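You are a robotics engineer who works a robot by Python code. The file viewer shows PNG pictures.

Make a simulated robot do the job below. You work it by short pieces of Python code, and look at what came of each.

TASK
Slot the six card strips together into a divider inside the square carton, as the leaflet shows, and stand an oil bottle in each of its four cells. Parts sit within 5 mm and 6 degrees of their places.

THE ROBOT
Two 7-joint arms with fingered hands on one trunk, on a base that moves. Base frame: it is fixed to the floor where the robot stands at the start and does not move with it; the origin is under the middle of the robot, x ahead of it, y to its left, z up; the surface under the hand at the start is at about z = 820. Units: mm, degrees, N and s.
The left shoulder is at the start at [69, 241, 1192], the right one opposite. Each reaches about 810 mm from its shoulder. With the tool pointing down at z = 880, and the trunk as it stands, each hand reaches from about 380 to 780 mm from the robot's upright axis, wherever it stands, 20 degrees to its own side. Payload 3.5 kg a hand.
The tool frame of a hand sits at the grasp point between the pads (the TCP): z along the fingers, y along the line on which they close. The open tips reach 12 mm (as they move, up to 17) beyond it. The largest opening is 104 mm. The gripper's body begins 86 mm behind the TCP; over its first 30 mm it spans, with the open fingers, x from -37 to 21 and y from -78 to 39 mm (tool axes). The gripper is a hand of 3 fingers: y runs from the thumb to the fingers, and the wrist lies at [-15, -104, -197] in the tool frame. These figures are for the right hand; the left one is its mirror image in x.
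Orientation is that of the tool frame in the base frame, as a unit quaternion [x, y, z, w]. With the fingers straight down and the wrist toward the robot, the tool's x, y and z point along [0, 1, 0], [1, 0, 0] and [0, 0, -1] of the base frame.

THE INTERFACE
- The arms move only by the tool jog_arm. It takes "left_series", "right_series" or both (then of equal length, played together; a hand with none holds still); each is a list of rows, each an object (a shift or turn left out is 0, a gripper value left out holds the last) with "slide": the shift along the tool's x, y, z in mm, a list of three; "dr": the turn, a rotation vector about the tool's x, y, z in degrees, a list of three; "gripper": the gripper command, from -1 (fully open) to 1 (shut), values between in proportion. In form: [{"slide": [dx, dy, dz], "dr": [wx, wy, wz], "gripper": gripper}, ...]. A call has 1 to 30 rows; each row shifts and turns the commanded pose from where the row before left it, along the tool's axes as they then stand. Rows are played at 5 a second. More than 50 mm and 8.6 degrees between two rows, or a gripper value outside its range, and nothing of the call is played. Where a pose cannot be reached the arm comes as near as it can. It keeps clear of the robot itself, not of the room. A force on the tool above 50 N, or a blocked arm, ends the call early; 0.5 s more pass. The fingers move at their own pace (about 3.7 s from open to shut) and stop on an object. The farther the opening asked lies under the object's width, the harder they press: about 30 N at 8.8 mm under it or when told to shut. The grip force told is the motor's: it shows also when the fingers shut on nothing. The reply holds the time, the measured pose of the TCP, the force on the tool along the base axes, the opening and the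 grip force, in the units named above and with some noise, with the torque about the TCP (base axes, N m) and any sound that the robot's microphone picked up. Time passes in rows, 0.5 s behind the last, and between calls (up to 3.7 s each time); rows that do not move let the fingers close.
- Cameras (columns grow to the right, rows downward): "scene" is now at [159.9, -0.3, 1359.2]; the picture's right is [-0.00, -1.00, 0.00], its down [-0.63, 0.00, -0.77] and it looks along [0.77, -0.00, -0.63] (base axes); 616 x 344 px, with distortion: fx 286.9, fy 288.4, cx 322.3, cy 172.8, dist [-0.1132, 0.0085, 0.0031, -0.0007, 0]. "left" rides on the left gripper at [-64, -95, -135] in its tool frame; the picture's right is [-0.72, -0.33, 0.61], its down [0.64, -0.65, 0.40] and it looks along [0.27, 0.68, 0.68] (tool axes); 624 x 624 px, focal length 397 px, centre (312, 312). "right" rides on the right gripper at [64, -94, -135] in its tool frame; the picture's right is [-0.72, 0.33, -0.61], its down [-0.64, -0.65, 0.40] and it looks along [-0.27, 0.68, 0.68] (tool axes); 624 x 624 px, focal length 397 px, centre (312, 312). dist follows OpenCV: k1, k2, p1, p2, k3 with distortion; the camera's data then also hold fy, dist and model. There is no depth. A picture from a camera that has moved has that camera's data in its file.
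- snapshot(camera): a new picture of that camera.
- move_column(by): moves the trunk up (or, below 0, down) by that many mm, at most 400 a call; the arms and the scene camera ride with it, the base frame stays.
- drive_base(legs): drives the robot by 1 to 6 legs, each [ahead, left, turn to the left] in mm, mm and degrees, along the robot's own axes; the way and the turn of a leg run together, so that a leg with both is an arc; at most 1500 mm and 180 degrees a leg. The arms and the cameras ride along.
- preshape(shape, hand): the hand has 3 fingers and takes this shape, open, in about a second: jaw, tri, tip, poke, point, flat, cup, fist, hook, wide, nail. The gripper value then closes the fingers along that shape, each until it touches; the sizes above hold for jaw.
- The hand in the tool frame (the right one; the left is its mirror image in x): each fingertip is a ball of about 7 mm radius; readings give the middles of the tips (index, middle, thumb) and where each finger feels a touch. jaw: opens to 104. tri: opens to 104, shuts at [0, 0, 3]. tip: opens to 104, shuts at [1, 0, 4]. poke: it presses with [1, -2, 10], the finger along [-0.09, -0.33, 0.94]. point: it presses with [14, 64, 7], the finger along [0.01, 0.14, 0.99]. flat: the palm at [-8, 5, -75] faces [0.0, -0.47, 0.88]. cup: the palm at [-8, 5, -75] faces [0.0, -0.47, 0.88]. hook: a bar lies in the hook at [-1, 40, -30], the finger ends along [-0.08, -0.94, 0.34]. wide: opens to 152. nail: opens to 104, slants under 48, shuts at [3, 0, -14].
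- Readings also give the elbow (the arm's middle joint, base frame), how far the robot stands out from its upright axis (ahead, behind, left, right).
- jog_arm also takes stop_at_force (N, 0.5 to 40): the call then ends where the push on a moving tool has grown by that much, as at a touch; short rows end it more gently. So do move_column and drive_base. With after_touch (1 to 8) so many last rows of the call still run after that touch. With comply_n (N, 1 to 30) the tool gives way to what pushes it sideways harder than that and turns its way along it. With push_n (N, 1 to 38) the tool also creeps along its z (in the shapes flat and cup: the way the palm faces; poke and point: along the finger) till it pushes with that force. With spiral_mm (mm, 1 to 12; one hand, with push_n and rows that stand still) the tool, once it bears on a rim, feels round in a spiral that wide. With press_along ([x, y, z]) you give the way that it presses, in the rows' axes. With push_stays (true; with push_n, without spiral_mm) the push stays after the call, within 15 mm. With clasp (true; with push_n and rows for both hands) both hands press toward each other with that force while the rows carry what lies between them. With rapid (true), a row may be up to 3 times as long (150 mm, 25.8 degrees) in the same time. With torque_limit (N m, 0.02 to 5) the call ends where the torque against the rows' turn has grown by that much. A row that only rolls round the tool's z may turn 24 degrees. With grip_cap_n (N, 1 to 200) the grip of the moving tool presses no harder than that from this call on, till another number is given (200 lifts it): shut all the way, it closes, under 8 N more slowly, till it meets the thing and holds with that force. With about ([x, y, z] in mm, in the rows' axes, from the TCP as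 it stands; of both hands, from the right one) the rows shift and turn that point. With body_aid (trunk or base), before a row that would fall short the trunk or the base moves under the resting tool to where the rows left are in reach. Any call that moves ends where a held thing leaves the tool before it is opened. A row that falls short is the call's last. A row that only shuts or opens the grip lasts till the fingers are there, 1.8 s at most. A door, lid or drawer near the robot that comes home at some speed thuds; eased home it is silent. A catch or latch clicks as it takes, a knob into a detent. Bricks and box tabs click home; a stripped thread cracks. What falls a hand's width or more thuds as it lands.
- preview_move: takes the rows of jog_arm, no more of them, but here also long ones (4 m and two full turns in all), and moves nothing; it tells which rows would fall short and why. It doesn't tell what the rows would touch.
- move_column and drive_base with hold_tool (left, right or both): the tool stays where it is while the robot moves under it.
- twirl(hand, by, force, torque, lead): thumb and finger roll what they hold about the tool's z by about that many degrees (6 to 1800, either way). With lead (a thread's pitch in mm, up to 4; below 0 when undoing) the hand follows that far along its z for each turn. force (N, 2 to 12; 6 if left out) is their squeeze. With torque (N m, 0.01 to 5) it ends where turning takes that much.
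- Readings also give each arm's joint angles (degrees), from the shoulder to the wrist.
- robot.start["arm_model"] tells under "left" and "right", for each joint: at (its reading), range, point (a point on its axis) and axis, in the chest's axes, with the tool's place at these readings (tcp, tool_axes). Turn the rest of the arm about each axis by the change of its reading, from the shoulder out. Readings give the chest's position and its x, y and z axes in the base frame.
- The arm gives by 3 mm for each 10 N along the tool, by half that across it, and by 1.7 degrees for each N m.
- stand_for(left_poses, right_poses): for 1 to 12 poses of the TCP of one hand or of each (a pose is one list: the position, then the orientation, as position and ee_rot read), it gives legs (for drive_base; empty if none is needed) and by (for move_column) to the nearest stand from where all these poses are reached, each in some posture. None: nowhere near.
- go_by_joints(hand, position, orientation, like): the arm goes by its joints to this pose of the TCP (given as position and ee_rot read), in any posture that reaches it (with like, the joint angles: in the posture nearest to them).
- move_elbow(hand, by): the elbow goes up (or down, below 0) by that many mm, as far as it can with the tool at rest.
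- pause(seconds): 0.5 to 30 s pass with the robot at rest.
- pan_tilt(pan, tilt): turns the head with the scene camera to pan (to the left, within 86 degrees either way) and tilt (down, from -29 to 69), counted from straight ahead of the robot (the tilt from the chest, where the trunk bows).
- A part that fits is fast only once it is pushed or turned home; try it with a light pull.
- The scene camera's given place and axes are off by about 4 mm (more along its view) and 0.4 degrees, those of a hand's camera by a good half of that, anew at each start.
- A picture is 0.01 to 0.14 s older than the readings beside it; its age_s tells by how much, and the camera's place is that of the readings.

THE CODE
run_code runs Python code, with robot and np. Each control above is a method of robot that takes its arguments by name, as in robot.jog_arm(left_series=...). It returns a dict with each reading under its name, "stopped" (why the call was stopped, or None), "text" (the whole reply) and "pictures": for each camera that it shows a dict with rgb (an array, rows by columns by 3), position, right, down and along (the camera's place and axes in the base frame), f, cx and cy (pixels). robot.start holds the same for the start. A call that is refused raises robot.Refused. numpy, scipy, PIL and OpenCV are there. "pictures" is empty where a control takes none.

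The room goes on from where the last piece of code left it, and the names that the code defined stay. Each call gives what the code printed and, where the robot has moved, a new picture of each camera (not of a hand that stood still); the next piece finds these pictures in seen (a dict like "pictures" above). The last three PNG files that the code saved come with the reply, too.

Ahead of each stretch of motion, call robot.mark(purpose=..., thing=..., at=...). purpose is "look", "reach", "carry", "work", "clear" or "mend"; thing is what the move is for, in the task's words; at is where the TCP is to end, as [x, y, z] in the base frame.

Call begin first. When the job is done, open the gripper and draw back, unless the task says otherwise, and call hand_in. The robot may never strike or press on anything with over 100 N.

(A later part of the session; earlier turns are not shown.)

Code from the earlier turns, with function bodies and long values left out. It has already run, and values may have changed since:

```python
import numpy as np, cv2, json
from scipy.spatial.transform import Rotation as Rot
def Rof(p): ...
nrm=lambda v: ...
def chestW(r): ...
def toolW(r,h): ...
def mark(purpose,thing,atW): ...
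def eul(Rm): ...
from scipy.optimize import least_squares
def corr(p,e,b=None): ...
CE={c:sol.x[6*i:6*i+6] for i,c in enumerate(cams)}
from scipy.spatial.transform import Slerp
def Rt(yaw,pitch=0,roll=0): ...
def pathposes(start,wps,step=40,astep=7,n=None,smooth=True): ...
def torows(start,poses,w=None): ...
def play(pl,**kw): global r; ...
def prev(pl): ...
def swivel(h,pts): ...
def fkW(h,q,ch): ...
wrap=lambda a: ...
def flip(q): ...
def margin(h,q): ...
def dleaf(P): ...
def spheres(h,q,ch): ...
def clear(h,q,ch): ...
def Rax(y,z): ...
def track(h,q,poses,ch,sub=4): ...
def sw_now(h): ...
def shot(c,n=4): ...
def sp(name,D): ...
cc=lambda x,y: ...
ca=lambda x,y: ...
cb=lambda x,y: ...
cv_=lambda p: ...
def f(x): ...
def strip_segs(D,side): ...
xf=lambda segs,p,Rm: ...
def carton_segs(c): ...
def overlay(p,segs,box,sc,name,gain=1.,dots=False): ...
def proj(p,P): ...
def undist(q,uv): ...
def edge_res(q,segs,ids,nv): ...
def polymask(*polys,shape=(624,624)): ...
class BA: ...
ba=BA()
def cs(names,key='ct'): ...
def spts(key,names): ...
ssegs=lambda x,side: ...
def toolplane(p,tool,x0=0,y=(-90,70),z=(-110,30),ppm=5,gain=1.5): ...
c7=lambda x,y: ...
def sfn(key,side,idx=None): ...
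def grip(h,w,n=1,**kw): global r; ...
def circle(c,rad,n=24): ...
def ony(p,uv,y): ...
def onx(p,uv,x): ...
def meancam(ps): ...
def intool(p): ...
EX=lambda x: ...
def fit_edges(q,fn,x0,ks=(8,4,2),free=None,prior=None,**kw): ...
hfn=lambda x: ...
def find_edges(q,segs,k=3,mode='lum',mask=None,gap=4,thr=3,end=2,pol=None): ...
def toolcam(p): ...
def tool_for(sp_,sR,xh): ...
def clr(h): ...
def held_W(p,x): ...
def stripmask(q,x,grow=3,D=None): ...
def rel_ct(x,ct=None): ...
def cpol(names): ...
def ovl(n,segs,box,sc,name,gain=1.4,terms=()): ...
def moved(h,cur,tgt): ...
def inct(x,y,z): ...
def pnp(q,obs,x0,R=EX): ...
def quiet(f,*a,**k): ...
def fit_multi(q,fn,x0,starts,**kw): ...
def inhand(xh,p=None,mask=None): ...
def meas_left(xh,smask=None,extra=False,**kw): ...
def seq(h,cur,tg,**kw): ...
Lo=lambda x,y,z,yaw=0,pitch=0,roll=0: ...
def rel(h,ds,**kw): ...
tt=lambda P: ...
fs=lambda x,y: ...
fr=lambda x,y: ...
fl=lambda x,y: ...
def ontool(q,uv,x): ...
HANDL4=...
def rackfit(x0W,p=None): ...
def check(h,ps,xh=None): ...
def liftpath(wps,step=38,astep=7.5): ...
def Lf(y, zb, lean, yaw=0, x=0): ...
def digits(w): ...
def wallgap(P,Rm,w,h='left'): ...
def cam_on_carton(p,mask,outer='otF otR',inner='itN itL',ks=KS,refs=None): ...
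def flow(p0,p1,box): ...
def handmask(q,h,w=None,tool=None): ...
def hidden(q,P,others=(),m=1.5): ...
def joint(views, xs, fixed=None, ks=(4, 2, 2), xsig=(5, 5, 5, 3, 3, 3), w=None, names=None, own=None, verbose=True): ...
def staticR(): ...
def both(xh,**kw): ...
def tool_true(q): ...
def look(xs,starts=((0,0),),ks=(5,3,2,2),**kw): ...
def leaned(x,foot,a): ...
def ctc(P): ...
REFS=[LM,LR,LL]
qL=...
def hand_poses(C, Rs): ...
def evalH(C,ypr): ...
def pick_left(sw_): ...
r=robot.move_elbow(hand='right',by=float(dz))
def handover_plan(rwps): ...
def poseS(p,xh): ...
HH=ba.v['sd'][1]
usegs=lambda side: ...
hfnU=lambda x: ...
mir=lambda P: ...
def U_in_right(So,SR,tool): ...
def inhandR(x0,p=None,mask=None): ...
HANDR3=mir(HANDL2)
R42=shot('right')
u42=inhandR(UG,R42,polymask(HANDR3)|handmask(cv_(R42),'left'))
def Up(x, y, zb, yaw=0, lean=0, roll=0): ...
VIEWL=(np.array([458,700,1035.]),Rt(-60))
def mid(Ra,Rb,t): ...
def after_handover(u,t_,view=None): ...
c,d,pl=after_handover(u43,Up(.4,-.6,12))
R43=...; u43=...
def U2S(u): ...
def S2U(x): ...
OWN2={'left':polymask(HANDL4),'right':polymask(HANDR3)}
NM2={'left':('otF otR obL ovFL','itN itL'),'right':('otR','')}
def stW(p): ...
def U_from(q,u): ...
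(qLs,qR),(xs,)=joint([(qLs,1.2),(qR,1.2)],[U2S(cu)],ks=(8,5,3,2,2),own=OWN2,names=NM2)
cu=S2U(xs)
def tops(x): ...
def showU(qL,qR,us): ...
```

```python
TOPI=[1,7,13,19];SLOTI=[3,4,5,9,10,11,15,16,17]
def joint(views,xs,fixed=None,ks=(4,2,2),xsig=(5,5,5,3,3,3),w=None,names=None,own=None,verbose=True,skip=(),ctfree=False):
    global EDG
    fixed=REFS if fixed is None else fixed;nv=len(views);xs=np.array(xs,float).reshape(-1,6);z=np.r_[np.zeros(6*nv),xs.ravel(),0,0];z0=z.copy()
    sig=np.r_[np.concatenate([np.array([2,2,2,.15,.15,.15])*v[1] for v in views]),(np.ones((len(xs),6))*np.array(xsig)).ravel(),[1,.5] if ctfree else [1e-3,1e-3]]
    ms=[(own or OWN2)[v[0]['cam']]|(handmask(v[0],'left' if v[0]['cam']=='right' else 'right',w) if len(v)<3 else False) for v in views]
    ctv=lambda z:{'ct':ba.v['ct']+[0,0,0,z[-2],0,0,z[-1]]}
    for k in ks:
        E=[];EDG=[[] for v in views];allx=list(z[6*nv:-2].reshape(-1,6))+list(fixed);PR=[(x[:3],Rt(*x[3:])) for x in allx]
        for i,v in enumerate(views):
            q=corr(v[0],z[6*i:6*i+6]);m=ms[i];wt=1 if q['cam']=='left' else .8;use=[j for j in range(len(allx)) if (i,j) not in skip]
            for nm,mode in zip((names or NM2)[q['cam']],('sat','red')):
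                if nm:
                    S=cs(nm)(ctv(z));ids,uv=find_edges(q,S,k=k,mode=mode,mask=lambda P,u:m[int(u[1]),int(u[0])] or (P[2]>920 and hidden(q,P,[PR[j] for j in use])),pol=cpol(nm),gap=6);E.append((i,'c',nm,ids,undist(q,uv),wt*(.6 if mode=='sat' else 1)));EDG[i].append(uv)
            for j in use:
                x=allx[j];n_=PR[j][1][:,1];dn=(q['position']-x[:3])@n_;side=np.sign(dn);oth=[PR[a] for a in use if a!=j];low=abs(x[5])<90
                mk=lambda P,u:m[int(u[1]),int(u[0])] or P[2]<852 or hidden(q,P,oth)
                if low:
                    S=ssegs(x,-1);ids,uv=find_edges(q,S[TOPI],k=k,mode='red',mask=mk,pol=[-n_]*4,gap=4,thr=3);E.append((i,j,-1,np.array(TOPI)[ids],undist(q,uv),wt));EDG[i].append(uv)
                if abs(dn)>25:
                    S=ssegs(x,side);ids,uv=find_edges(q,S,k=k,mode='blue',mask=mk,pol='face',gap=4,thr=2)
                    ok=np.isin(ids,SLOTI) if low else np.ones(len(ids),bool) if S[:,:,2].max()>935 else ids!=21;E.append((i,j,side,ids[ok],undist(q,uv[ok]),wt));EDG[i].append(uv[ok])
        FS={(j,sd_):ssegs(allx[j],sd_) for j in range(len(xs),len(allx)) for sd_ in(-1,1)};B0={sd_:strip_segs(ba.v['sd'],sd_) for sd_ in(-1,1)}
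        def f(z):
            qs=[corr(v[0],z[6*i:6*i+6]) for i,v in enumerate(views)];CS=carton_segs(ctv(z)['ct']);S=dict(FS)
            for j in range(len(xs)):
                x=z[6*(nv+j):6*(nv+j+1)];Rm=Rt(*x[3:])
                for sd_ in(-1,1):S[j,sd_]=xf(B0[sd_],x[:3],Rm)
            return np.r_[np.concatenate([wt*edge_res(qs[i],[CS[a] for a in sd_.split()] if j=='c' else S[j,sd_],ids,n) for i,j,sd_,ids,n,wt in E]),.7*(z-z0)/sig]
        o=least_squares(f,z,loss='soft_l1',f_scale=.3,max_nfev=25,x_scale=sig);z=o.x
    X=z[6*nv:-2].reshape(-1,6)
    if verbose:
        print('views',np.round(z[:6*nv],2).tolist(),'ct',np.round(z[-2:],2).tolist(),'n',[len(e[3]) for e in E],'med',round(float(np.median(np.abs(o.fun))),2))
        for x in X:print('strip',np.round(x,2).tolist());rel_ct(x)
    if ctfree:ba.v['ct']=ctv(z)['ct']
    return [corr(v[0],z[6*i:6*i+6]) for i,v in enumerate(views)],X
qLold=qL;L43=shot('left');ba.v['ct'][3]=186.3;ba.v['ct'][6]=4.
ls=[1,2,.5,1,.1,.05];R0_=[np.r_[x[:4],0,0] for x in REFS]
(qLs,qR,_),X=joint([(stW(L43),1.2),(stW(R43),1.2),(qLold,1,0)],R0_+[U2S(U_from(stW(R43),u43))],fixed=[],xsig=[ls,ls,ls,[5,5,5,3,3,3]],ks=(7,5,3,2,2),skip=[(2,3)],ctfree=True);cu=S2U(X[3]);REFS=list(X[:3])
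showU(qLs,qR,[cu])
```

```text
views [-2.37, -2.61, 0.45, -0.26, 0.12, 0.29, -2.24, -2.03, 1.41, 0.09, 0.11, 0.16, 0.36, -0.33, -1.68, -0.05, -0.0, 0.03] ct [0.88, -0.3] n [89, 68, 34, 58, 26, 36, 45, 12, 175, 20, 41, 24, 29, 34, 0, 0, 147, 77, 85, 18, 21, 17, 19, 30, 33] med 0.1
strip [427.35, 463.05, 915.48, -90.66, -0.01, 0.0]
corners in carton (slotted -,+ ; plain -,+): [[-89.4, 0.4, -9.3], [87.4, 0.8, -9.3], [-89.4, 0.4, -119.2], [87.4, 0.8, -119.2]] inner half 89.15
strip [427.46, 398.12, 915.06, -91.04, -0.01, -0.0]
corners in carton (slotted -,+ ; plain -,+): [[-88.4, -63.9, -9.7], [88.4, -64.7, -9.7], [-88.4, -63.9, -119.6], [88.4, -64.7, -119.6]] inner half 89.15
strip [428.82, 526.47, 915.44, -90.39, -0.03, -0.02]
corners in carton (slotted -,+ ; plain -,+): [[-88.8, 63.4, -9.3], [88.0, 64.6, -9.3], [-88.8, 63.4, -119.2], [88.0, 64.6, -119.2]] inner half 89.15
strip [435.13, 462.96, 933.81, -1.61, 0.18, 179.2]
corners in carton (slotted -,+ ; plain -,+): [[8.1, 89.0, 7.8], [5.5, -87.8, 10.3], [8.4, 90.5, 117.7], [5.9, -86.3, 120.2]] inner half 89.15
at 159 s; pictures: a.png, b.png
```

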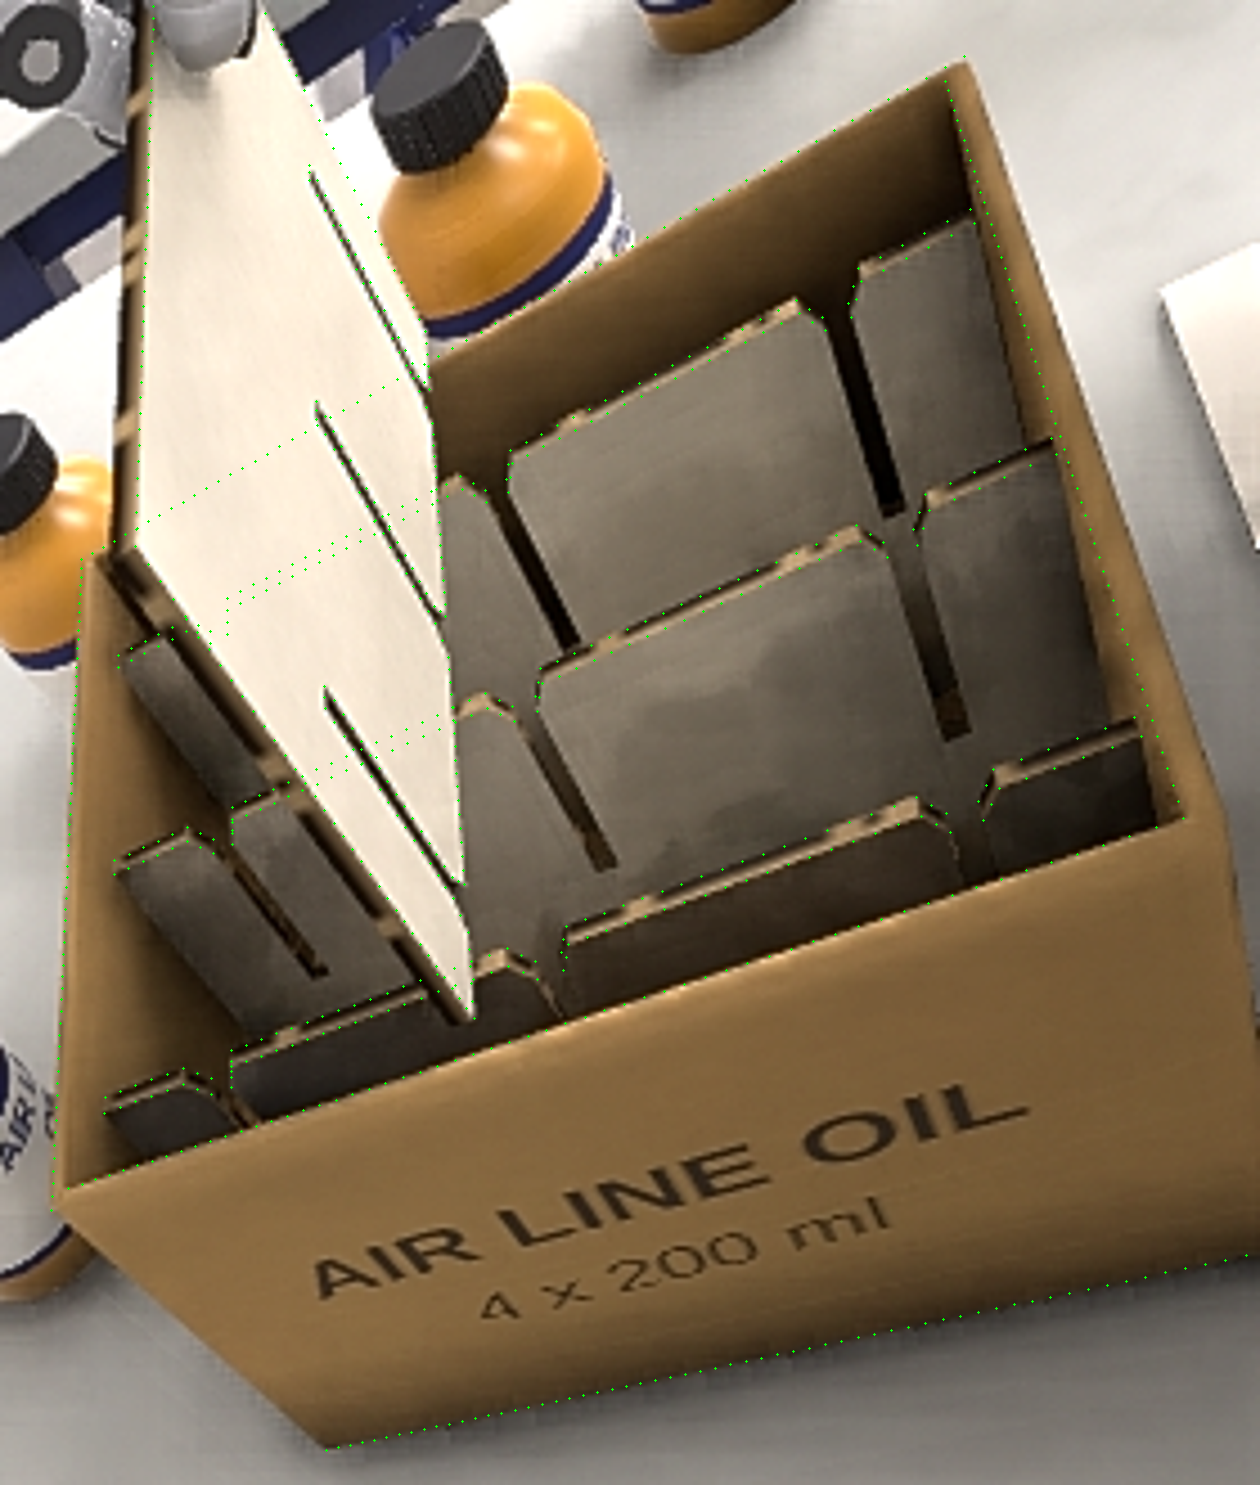

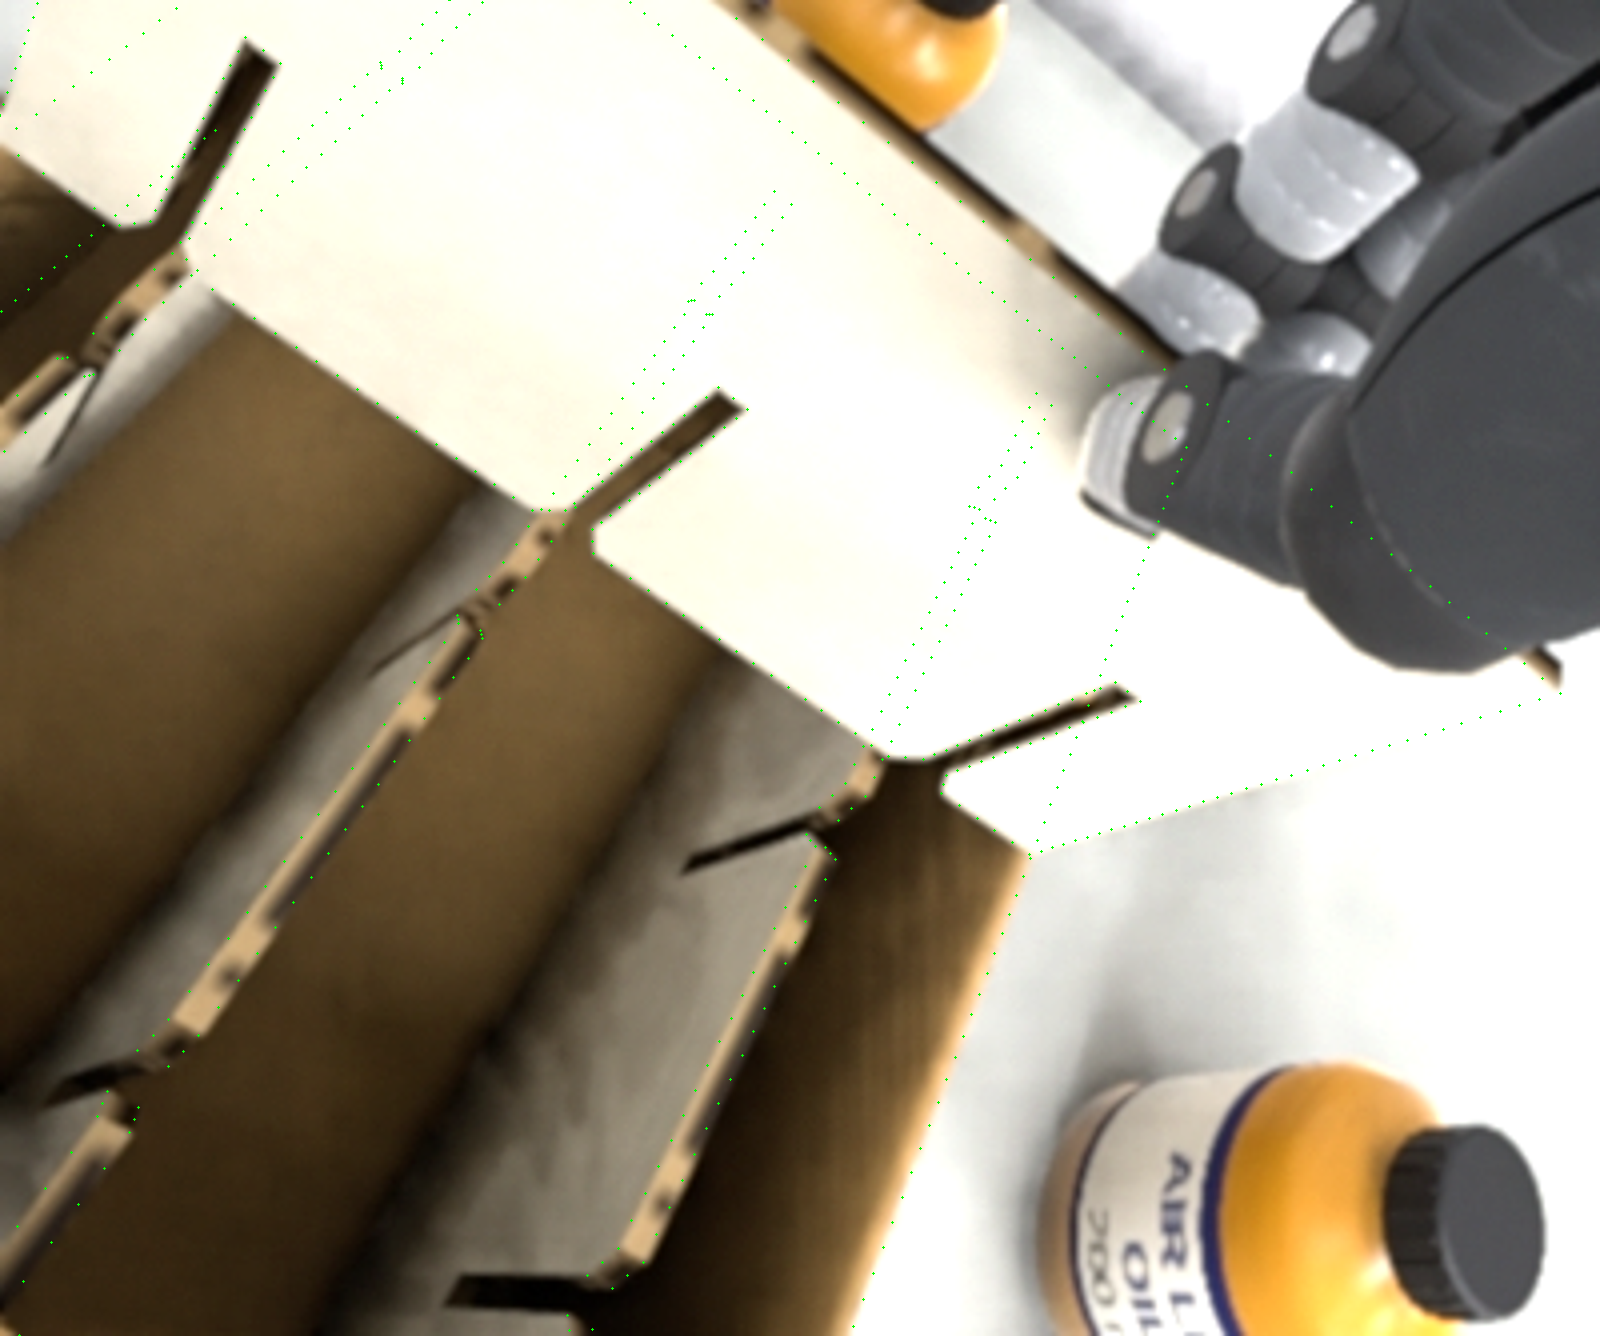

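```python
def measU(u,cprev=None,ks=(4,3,2,2),free_refs=False,rmask=None):
    global qLs,qR,ER
    pR=shot('right');u=inhandR(u,pR,polymask(HANDR3) if rmask is None else rmask)
    P0_,R0=qR['tool'];P1_,R1=pR['tool'];dR=R1@R0.T;q=dict(pR);q['position']=P1_+dR@(qR['position']-P0_);q['right'],q['down'],q['along']=(dR@Rof(qR)).T
    ql=dict(qLs);ql['rgb']=shot('left')['rgb'];x0=U2S(U_from(q,u))
    if free_refs:
        (qLs,qR),X=joint([(ql,.4),(q,1)],REFS+[x0],fixed=[],ks=ks,xsig=[[1,2,.3,1,1,.1]]*len(REFS)+[[5,5,5,3,3,3]]);return u,S2U(X[-1]),list(X[:-1])
    (qLs,qR),X=joint([(ql,.4),(q,1)],[x0],ks=ks);return u,S2U(X[0])
tg=[Up(4,.4,7,-.5,0,-.5),Up(1,.2,4.5,-.1,0,-.1),Up(-.5,.1,3)]
play(seq('right',cu,tg))
u44,cu=measU(u43,ks=(6,4,2,2))
```

```text
t 160.3 stopped None base [-190.7  421.4    0.6] chest [-141.6  421.5 1192.7] bow 7.9
  right [ 425.5  428.6 1032.1] ypr [-0.  -4.8  0.4] F [-0.7  0.6  0.7] T [  3.3 -13.8  20. ] w 0.3 gf 30.0 q [120.5, 4.9, -117.1, 79.0, 74.1, -59.2, 83.7] elb [ 164.3  182.2 1295.4]
   right_touch [[6.1, 2.2, 2.4], [-9.5, 2.0, 3.0], [1.2, -1.5, 3.7]]
   right joints allow a turn about the tool's z of [60.0, -100.0]
fit [32.09, -0.64, -6.19, 5.26, -0.5, 0.31] inliers 225
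views [-0.33, -0.86, 0.12, 0.02, -0.03, -0.12, -0.0, -0.0, -0.0, 0.0, -0.0, -0.0] ct [-0.0, 0.0] n [89, 67, 174, 36, 57, 29, 51, 47, 12, 0, 0, 0, 0, 0, 0, 0, 0] med 0.1
strip [426.31, 464.9, 929.1, -0.46, 0.17, 180.28]
corners in carton (slotted -,+ ; plain -,+): [[-2.5, 90.8, 4.8], [-1.6, -86.0, 3.9], [-2.2, 90.3, 114.7], [-1.2, -86.5, 113.8]] inner half 89.89
at 160 s; pictures: scene, right
```

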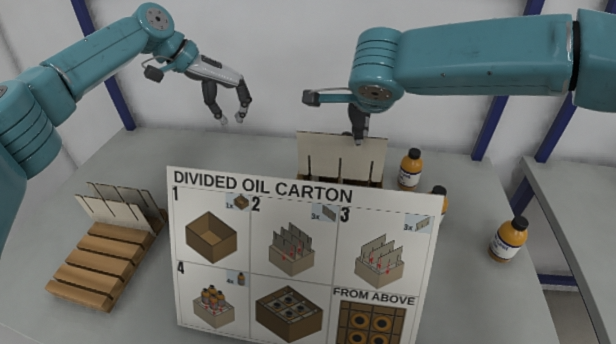

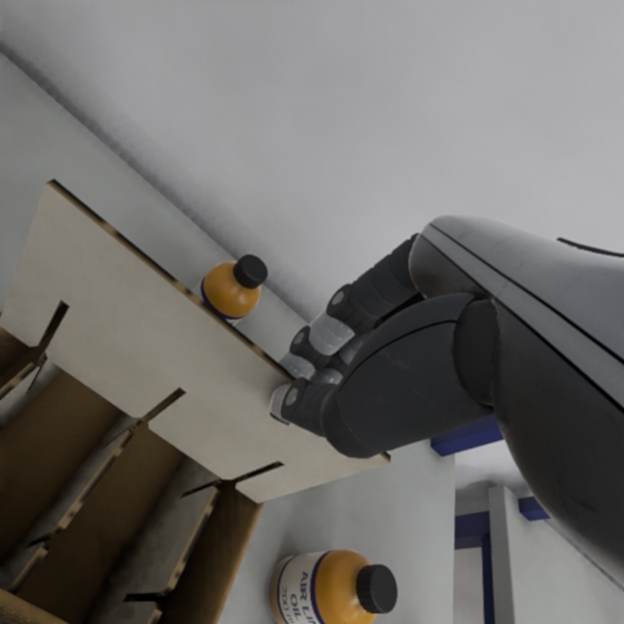

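```python
def handmask(q,h,w=None,tool=None):
    P,Rm=tool or toolW(r,h);m=np.zeros(q['rgb'].shape[:2],np.uint8);sg=np.array([1 if h=='left' else -1,1,1]);D=digits(w)
    ch=[(D['mid'][0],D['mid'][1],13),(D['mid'][1],D['mid'][2],14),(D['mid'][2],[13,35,-80],16),(D['idx'][0],D['idx'][1],13),(D['idx'][1],D['idx'][2],14),(D['idx'][2],[-10,25,-80],16),(D['th'][0],D['th'][1],13),(D['th'][1],D['th'][2],15),(D['th'][2],[-5,-28,-90],23),([5,25,-90],[15,-70,-150],38),([15,-70,-150],[15,-104,-197],45),([-64,-94,-135],[-40,-85,-150],22)]
    for a,b,rad in ch:
        for G in np.linspace(np.array(a)*sg,np.array(b)*sg,10)@Rm.T+P:
            d=(G-q['position'])@q['along'];D_=np.linalg.norm(G-q['position'])
            if d>.55*D_:u=proj(q,G)[0];cv2.circle(m,(int(u[0]),int(u[1])),int(rad*q['f']/d*(D_/d)**.5),1,-1)
    return m>0
u44,cu=measU(u43,ks=(6,4,2,2));showU(qLs,qR,[cu])
```

```text
fit [32.11, -0.63, -6.19, 5.26, -0.51, 0.32] inliers 227
views [0.05, 0.05, 0.05, 0.01, 0.0, -0.01, -0.25, 1.87, -0.66, 0.06, -0.01, 0.09] ct [-0.0, 0.0] n [89, 68, 174, 36, 57, 28, 51, 47, 13, 20, 257, 38, 25, 30, 34, 8, 16] med 0.12
strip [426.66, 462.94, 927.77, -0.51, 0.33, 180.17]
corners in carton (slotted -,+ ; plain -,+): [[-2.1, 88.9, 3.3], [-1.2, -87.9, 2.8], [-1.5, 88.5, 113.2], [-0.6, -88.3, 112.7]] inner half 89.89
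at 160 s; pictures: a.png, b.png
```

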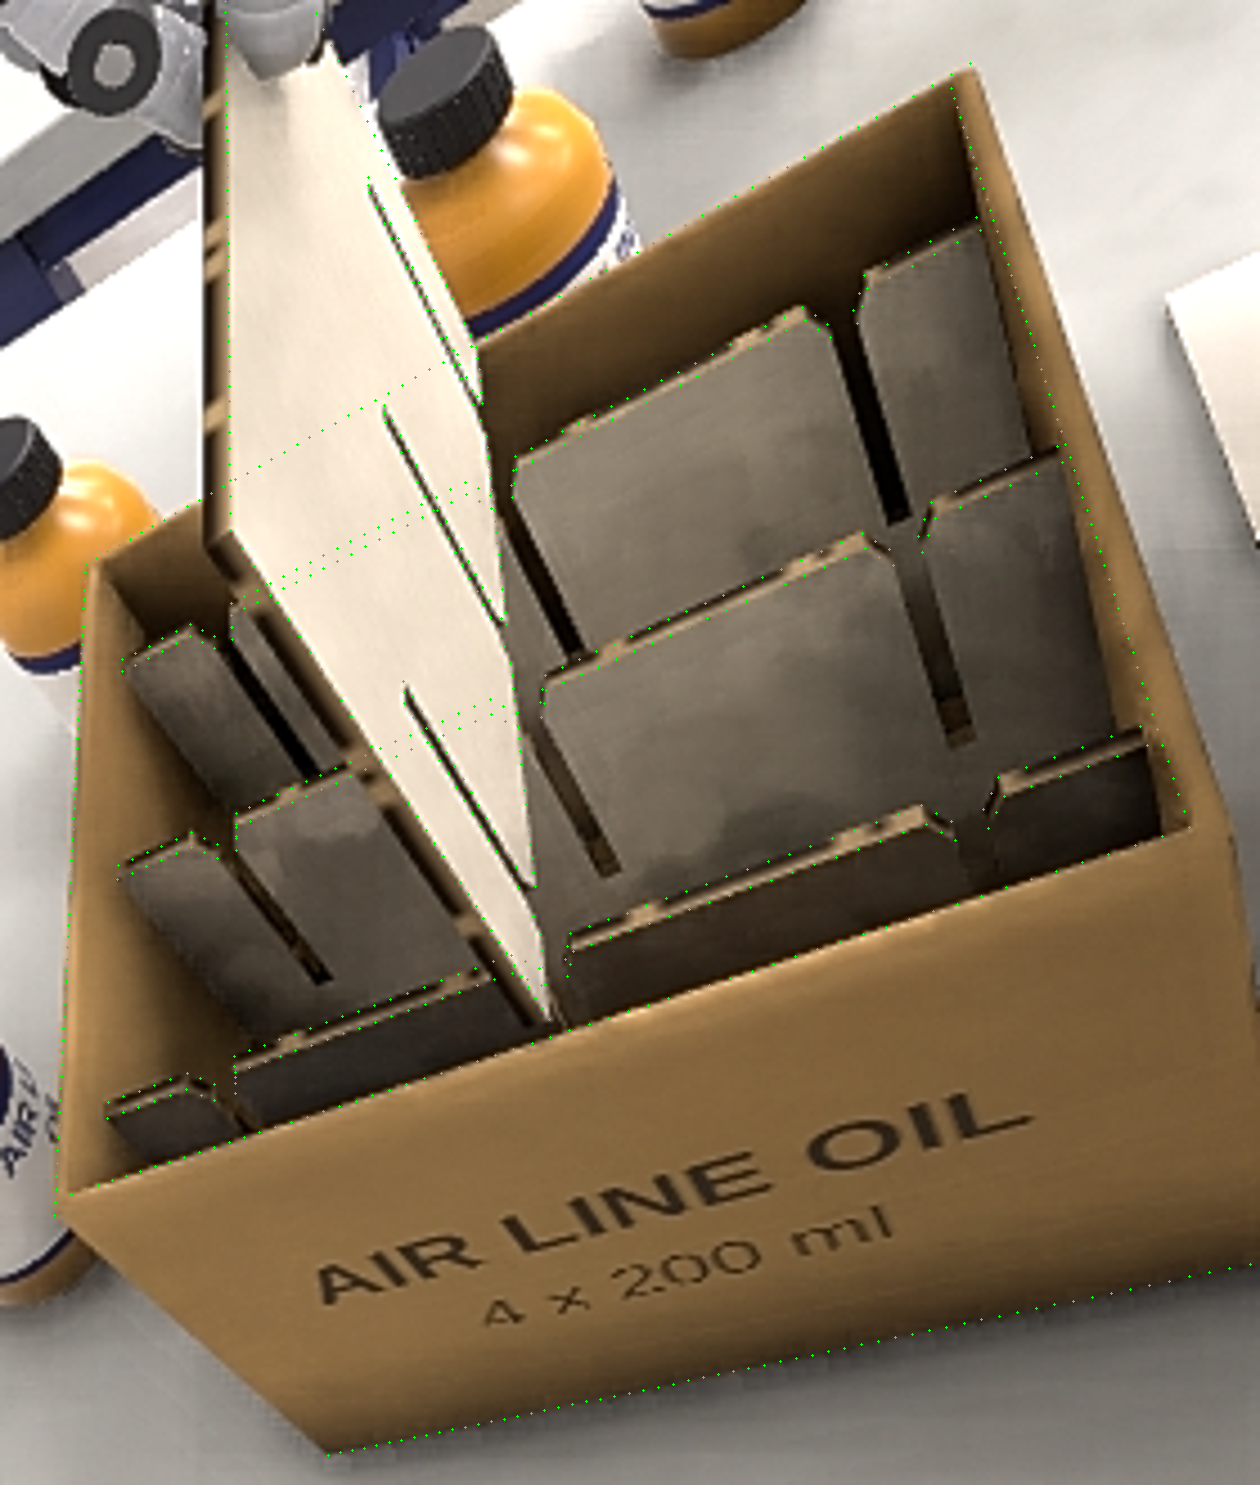

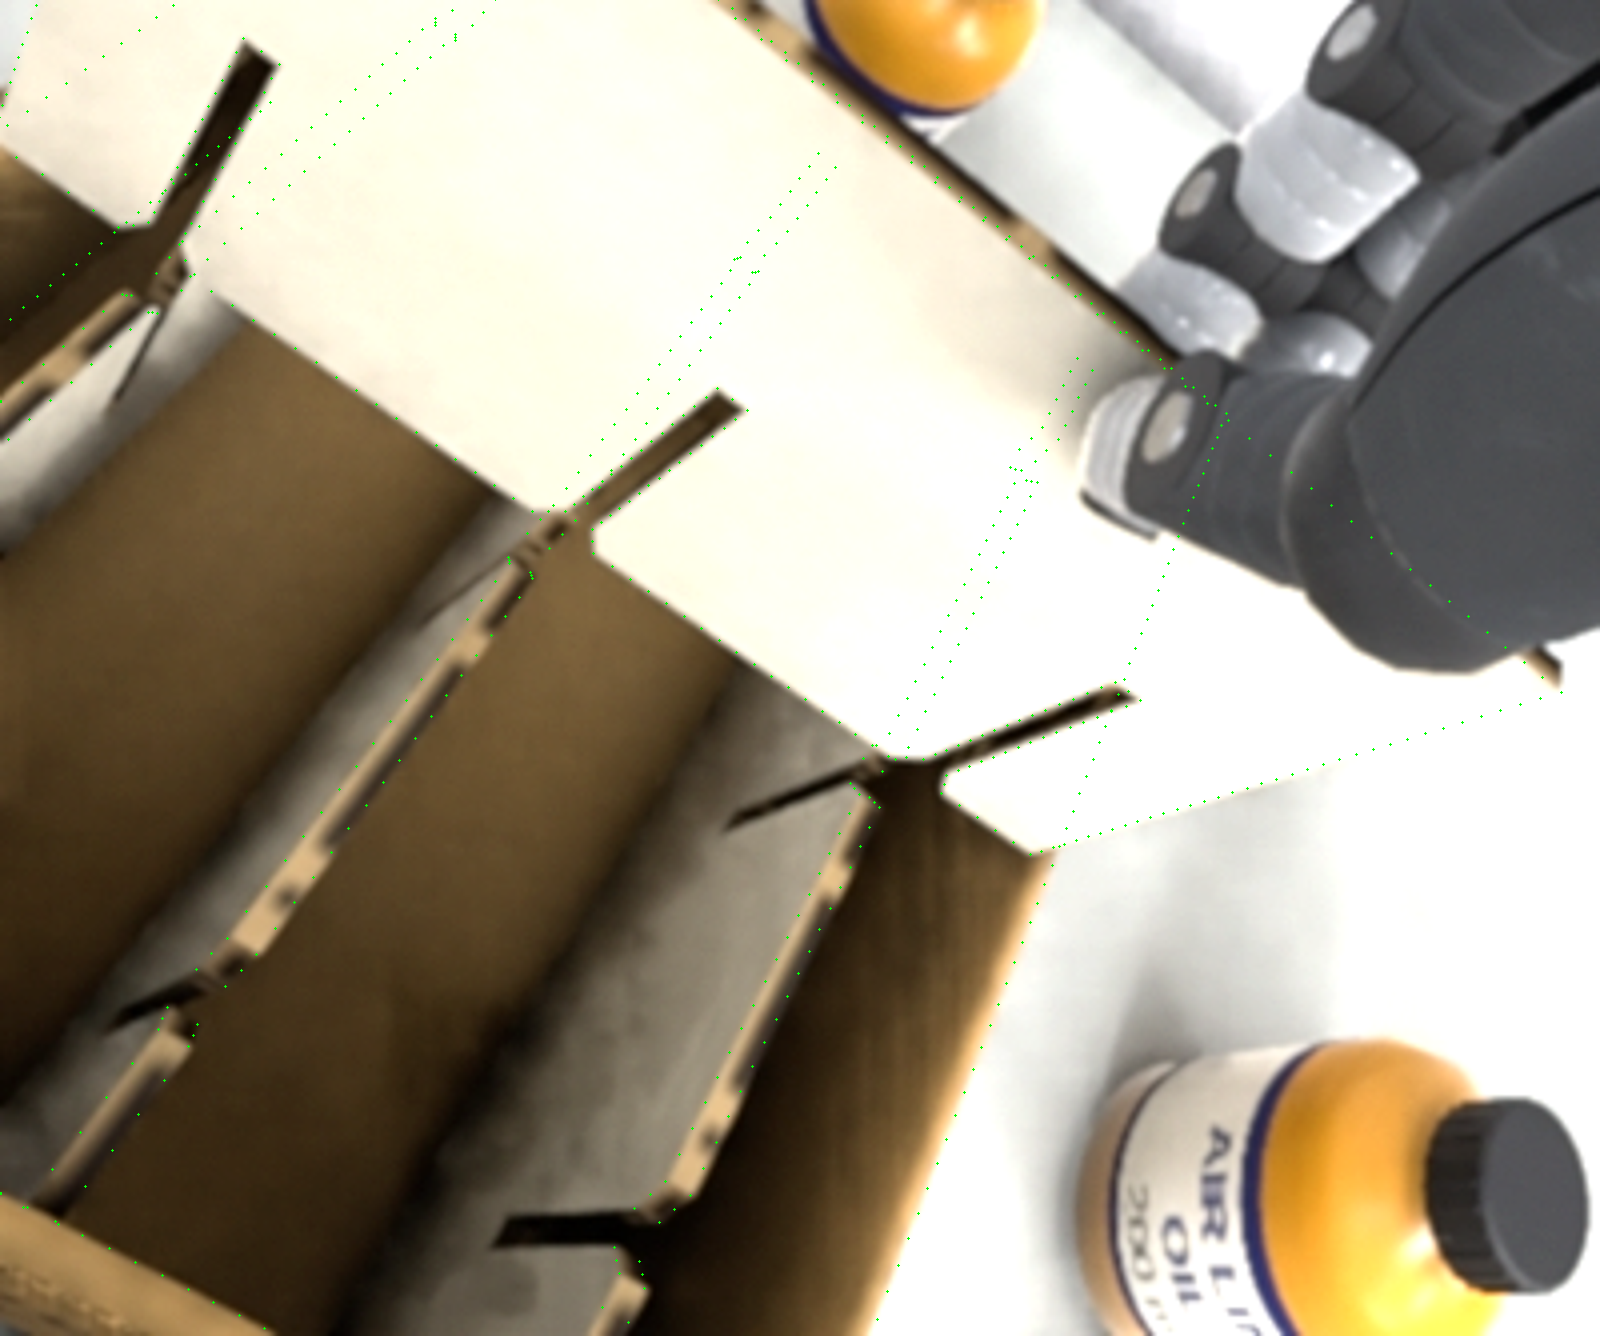

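```python
play(seq('right',cu,[Up(-.7,.1,1.5),Up(-.5,0,-1),Up(-.5,0,-3.5),Up(-.5,0,-6)]),stop_at_force=1.8)
u45,cu=measU(u44,ks=(6,4,2,2))
def offs(cu):
    x=U2S(cu);return ctc(np.array([sp(('c',a,0,0),ba.v['sd']) for a in(-1,1)])@Rt(*x[3:]).T+x[:3])
o=offs(cu)
if r['stopped'] is None and o[:,2].max()<-2 and np.abs(o[:,0]+.5).max()<2.5:
    mark("work","fourth card strip: slot it in",[425,430,908])
    play(seq('right',cu,[Up(-.5,0,z) for z in(-8,-10,-12,-14,-16,-18,-21,-25,-30,-35,-40,-45,-50,-55)]),stop_at_force=2.0);clr('right')
    u45,cu,rf=measU(u45,ks=(6,4,2,2),free_refs=True);showU(qLs,qR,[cu])
```

```text
t 161.5 stopped None base [-190.7  421.4    0.6] chest [-141.5  421.5 1192.7] bow 7.9
  right [ 424.3  429.4 1024.3] ypr [-0.  -5.3  0.5] F [-0.1 -0.   0.6] T [-13.8  -3.3  50. ] w 0.3 gf 30.0 q [119.7, 5.0, -117.7, 79.7, 72.2, -58.7, 85.4] elb [ 165.1  182.7 1291.4]
   right_touch [[7.2, 2.3, 3.1], [-10.5, 1.8, 2.4], [1.1, -2.4, 2.9]]
   right joints allow a turn about the tool's z of [60.0, -100.0]
fit [32.15, -0.75, -6.22, 5.32, -0.44, 0.11] inliers 227
views [0.05, -0.06, 0.1, 0.01, 0.0, 0.0, 0.6, 0.56, 2.2, 0.0, 0.05, -0.02] ct [-0.0, -0.0] n [91, 69, 164, 35, 56, 29, 49, 47, 10, 21, 255, 41, 26, 28, 36, 8, 15] med 0.11
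strip [427.8, 462.51, 918.83, -0.28, -0.13, 180.31]
corners in carton (slotted -,+ ; plain -,+): [[-1.3, 88.5, -5.4], [0.3, -88.3, -6.4], [-1.5, 87.9, 104.5], [0.0, -88.9, 103.5]] inner half 89.89
t 164.7 stopped None base [-190.7  421.4    0.6] chest [-139.9  419.4 1190.9] bow 8.0
  right [423.9 429.5 973.7] ypr [-1.1 -5.3 -0. ] F [ 0.7  0.  -0.6] T [10.5 17.   0. ] w 0.2 gf 29.9 q [112.8, 4.3, -117.2, 79.0, 64.5, -59.8, 89.5] elb [ 175.6  187.3 1253.9]
   right_touch [[6.8, 1.9, 2.4], [-11.3, 1.4, 3.2], [1.3, -2.4, 3.4]]
   right joints allow a turn about the tool's z of [60.0, -100.0]
right swivel 119.5 {'upper': 183, 'fore': 57, 'wrist': 47, 'hand': 58, 'cam': 45, 'fing': 91}
fit [32.11, -0.87, -6.47, 5.33, -0.36, -0.02] inliers 200
views [0.05, -0.0, 0.09, -0.01, 0.01, 0.0, 0.98, -1.08, -0.27, -0.03, -0.12, -0.01] ct [-0.0, -0.0] n [92, 69, 27, 48, 37, 32, 46, 10, 54, 22, 49, 30, 32, 26, 20, 10, 209] med 0.1
strip [427.3, 462.9, 919.81, -90.77, -0.2, 0.03]
corners in carton (slotted -,+ ; plain -,+): [[-89.4, 0.4, -5.0], [87.4, 0.5, -4.9], [-89.4, 0.0, -114.9], [87.4, 0.1, -114.8]] inner half 89.89
strip [427.37, 397.76, 914.62, -90.93, 0.28, 0.01]
corners in carton (slotted -,+ ; plain -,+): [[-88.5, -64.4, -10.1], [88.3, -64.9, -10.1], [-88.5, -63.9, -120.0], [88.3, -64.4, -120.0]] inner half 89.89
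strip [429.35, 526.42, 915.44, -90.37, -0.25, -0.03]
corners in carton (slotted -,+ ; plain -,+): [[-88.2, 63.3, -9.3], [88.6, 64.6, -9.4], [-88.3, 62.9, -119.2], [88.5, 64.1, -119.3]] inner half 89.89
strip [428.17, 461.87, 869.47, -1.2, -0.09, 179.81]
corners in carton (slotted -,+ ; plain -,+): [[0.5, 87.8, -55.6], [-0.8, -89.0, -55.0], [0.3, 88.2, 54.3], [-1.0, -88.6, 54.9]] inner half 89.89
at 165 s; pictures: scene, right, a.png, b.png
```

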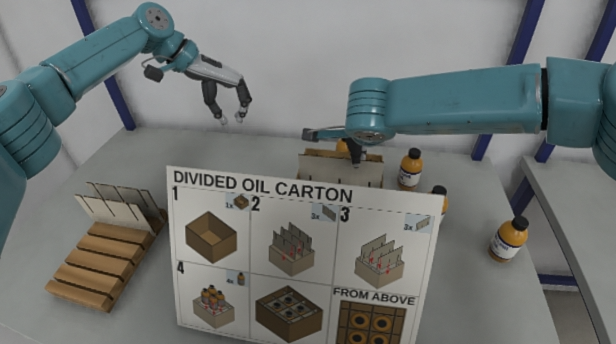

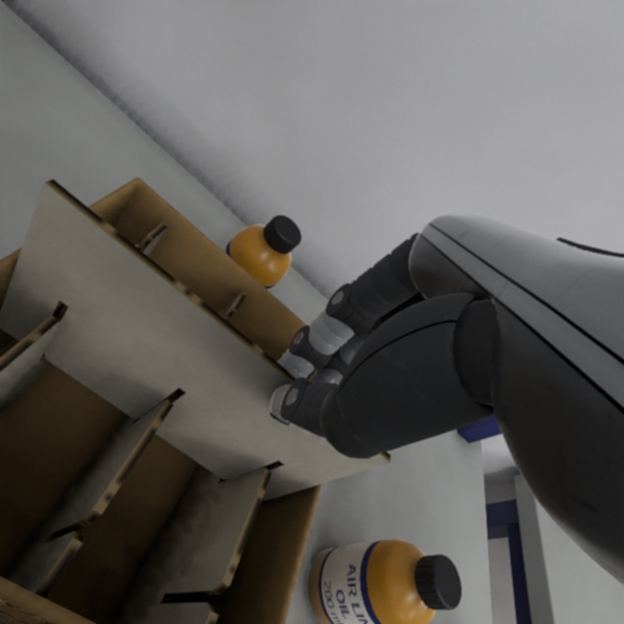

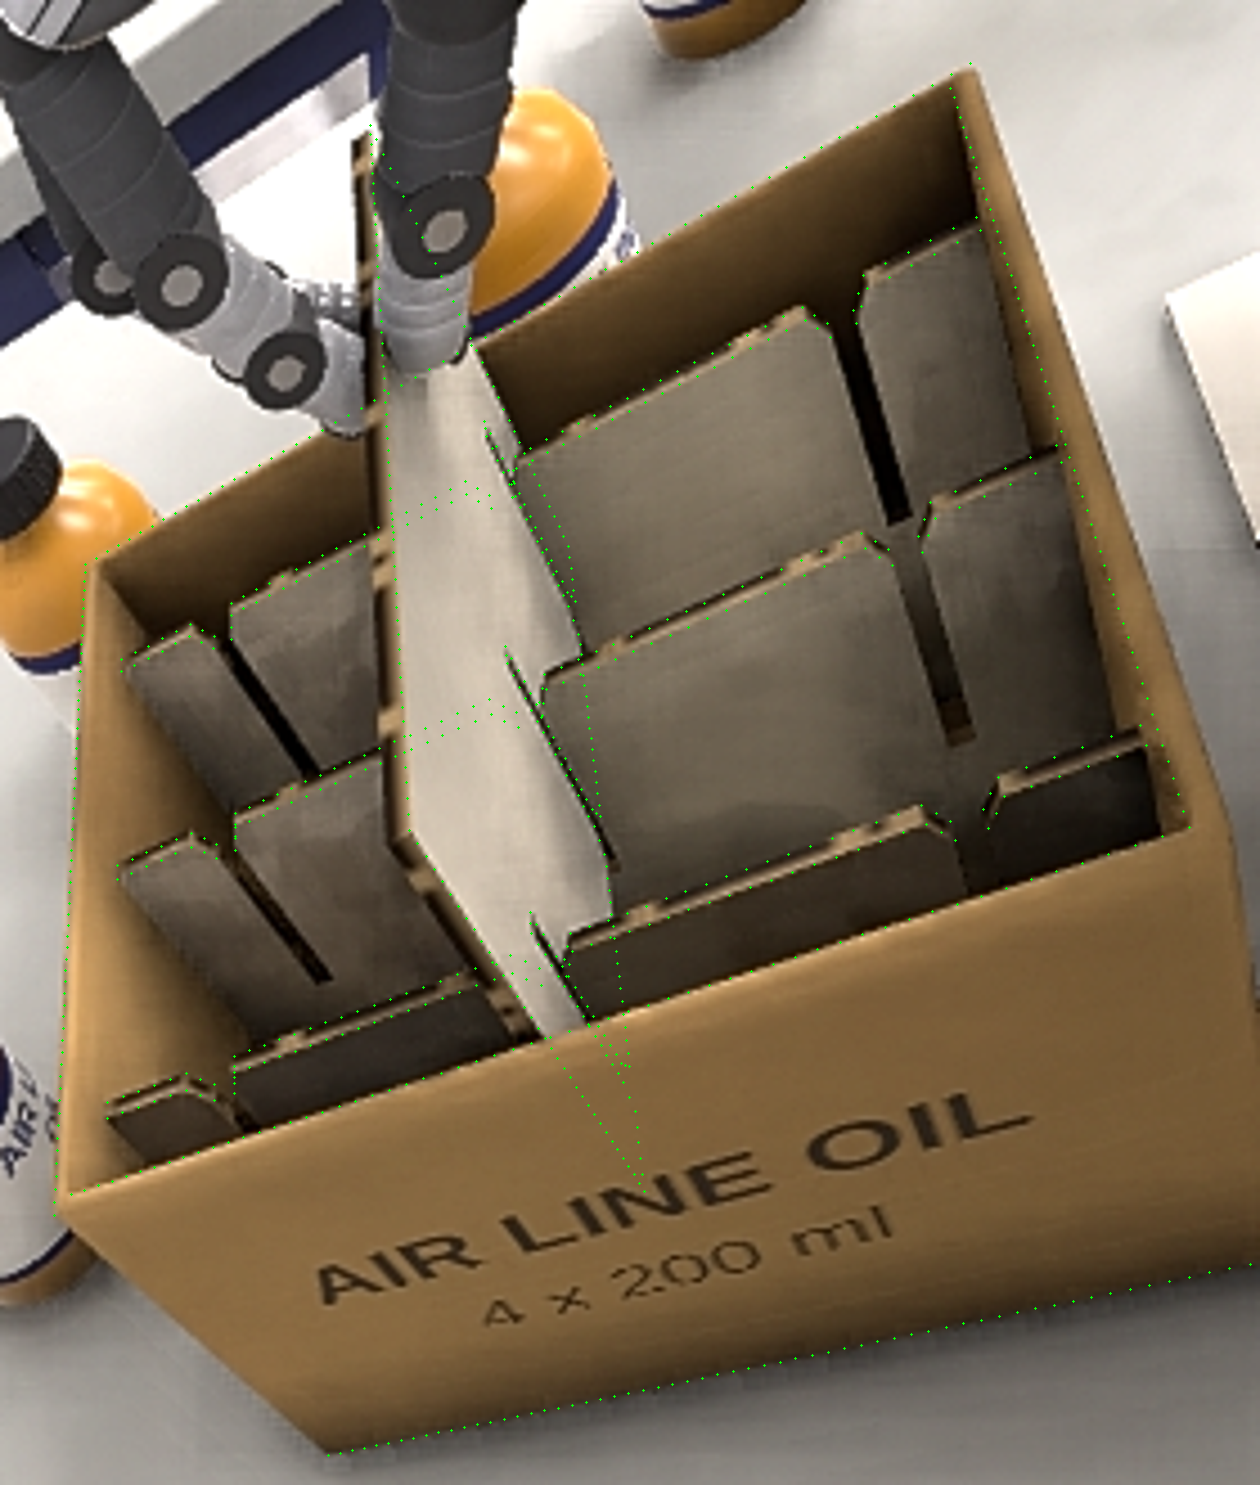

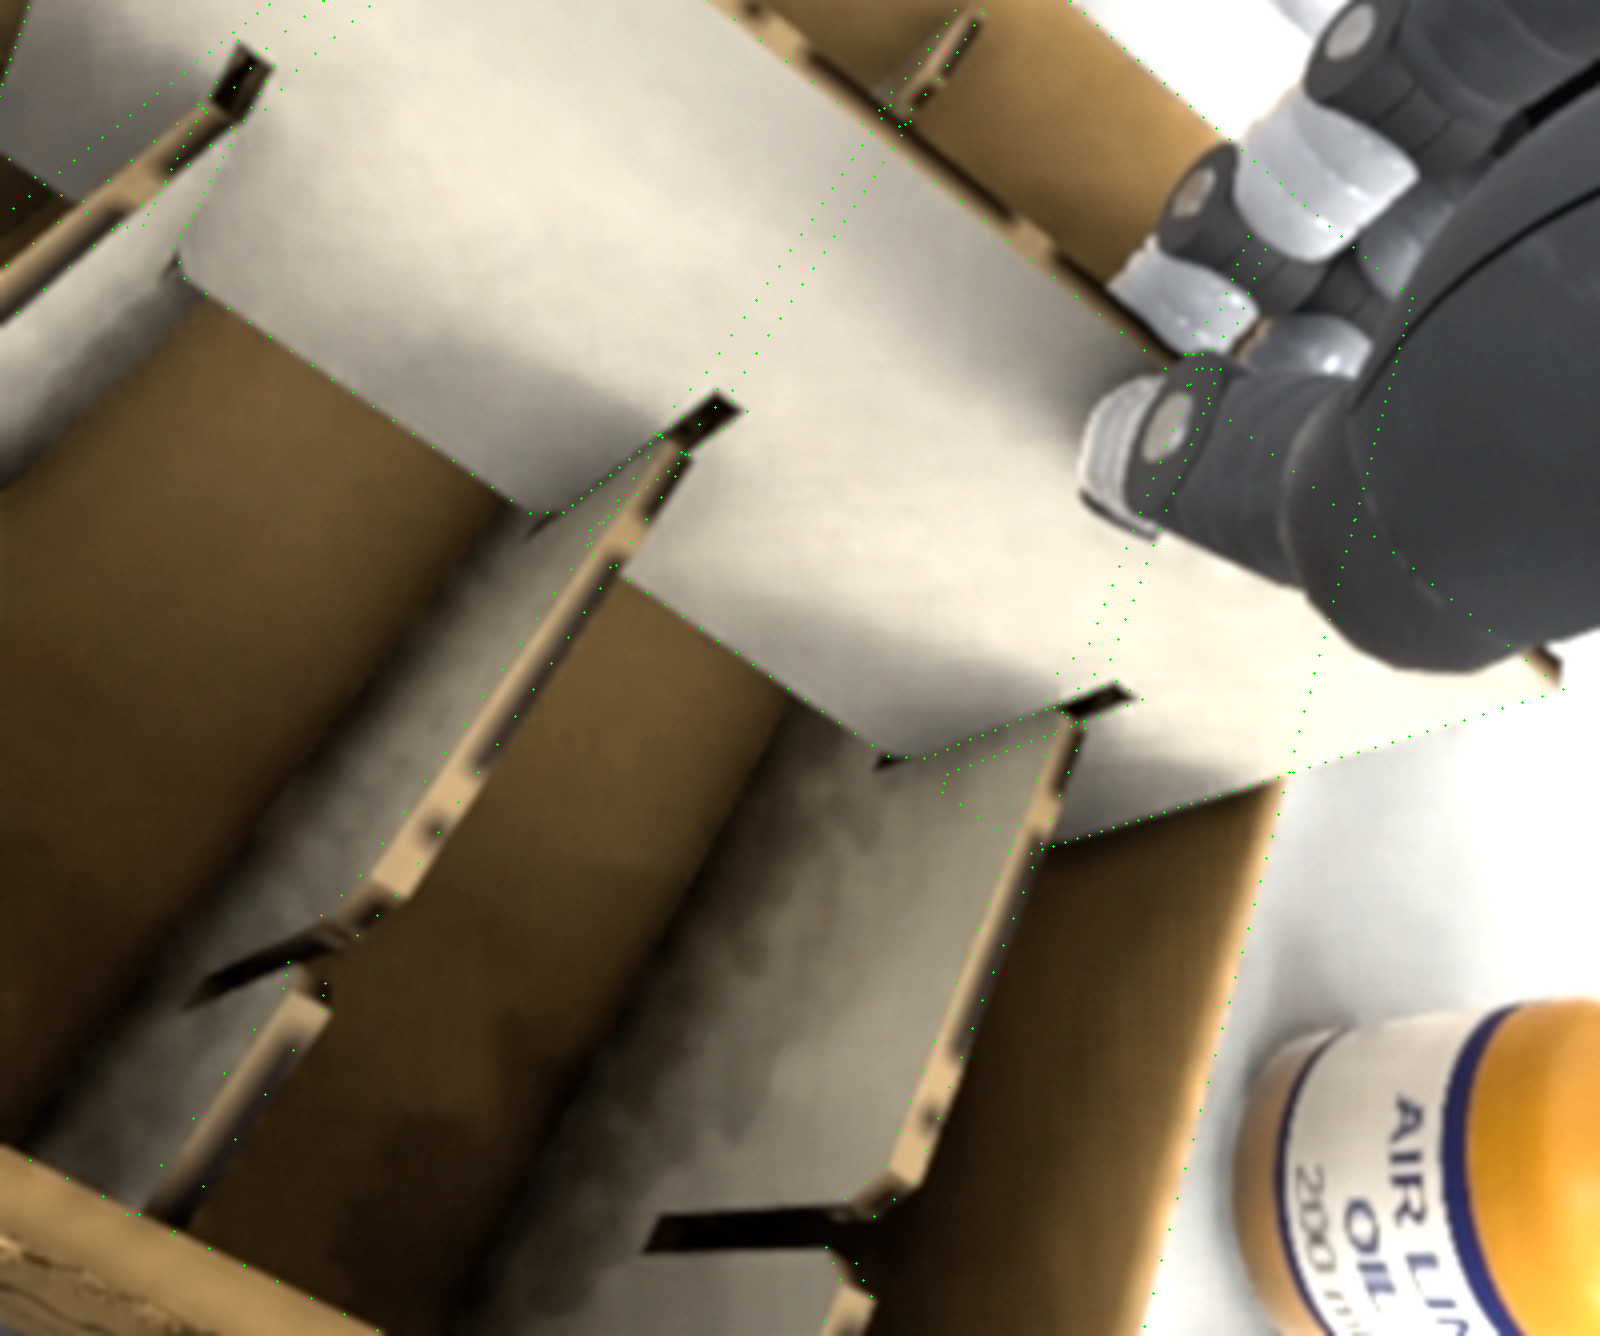

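```python
def cyl(c,a,rad,hl):
    u=nrm(np.cross(a,[.3,.2,1]));v=np.cross(a,u);S=[]
    for e in(-hl,hl):
        P=[c+e*a+rad*(u*np.cos(t)+v*np.sin(t)) for t in np.linspace(0,2*np.pi,17)];S+=list(zip(P[:-1],P[1:]))
    return S
sc45=shot('scene');q=corr(sc45,CE['scene']+ba.v['vsc10'],ba.v['st2'])
P,Q,pts,axs=fkW('right',r['right_joint angles'],chestW(r));print(P,toolW(r,'right')[0],tool_true(qR)[0],pts[5],axs[5])
a=nrm(pts[5]-pts[3]);n=nrm(np.cross(a,pts[3]-q['position']))
ovl(q,cyl(pts[5],axs[5],28,33)+[(pts[3]+n*k,pts[5]+n*k) for k in(-45,-30,30,45)]+[(ba.v['TL'],ba.v['TR'])],(280,40,616,220),4.5,'a.png',1.3)
for z in(-80,-100,-119):
    qq=track('right',r['right_joint angles'],pathposes(toolW(r,'right'),[moved('right',cu,Up(-.5,0,z))]),chestW(r))[-1];_,_,p2,a2=fkW('right',qq,chestW(r))
    print(z,clear('right',qq,chestW(r)),'cyl',dleaf(np.array(cyl(p2[5],a2[5],28,33)+cyl(p2[5],a2[5],28,11))[:,0]).min(),p2[5])
```

```text
[425.5 428.5 973.1] [423.9 429.5 973.7] [428.8 430.2 972.8] [ 303.   415.6 1159.9] [ 0.7 -0.   0.7]
-80 {'upper': 170, 'fore': 35, 'wrist': 24, 'hand': 40, 'cam': 33, 'fing': 95} cyl 44.30726979813346 [ 301.7  415.5 1135.8]
-100 {'upper': 159, 'fore': 19, 'wrist': 7, 'hand': 26, 'cam': 30, 'fing': 103} cyl 29.79137812613586 [ 301.7  415.5 1115.8]
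-119 {'upper': 148, 'fore': 6, 'wrist': -4, 'hand': 13, 'cam': 35, 'fing': 113} cyl 16.485100893711913 [ 301.7  415.5 1096.8]
at 165 s; pictures: a.png
```

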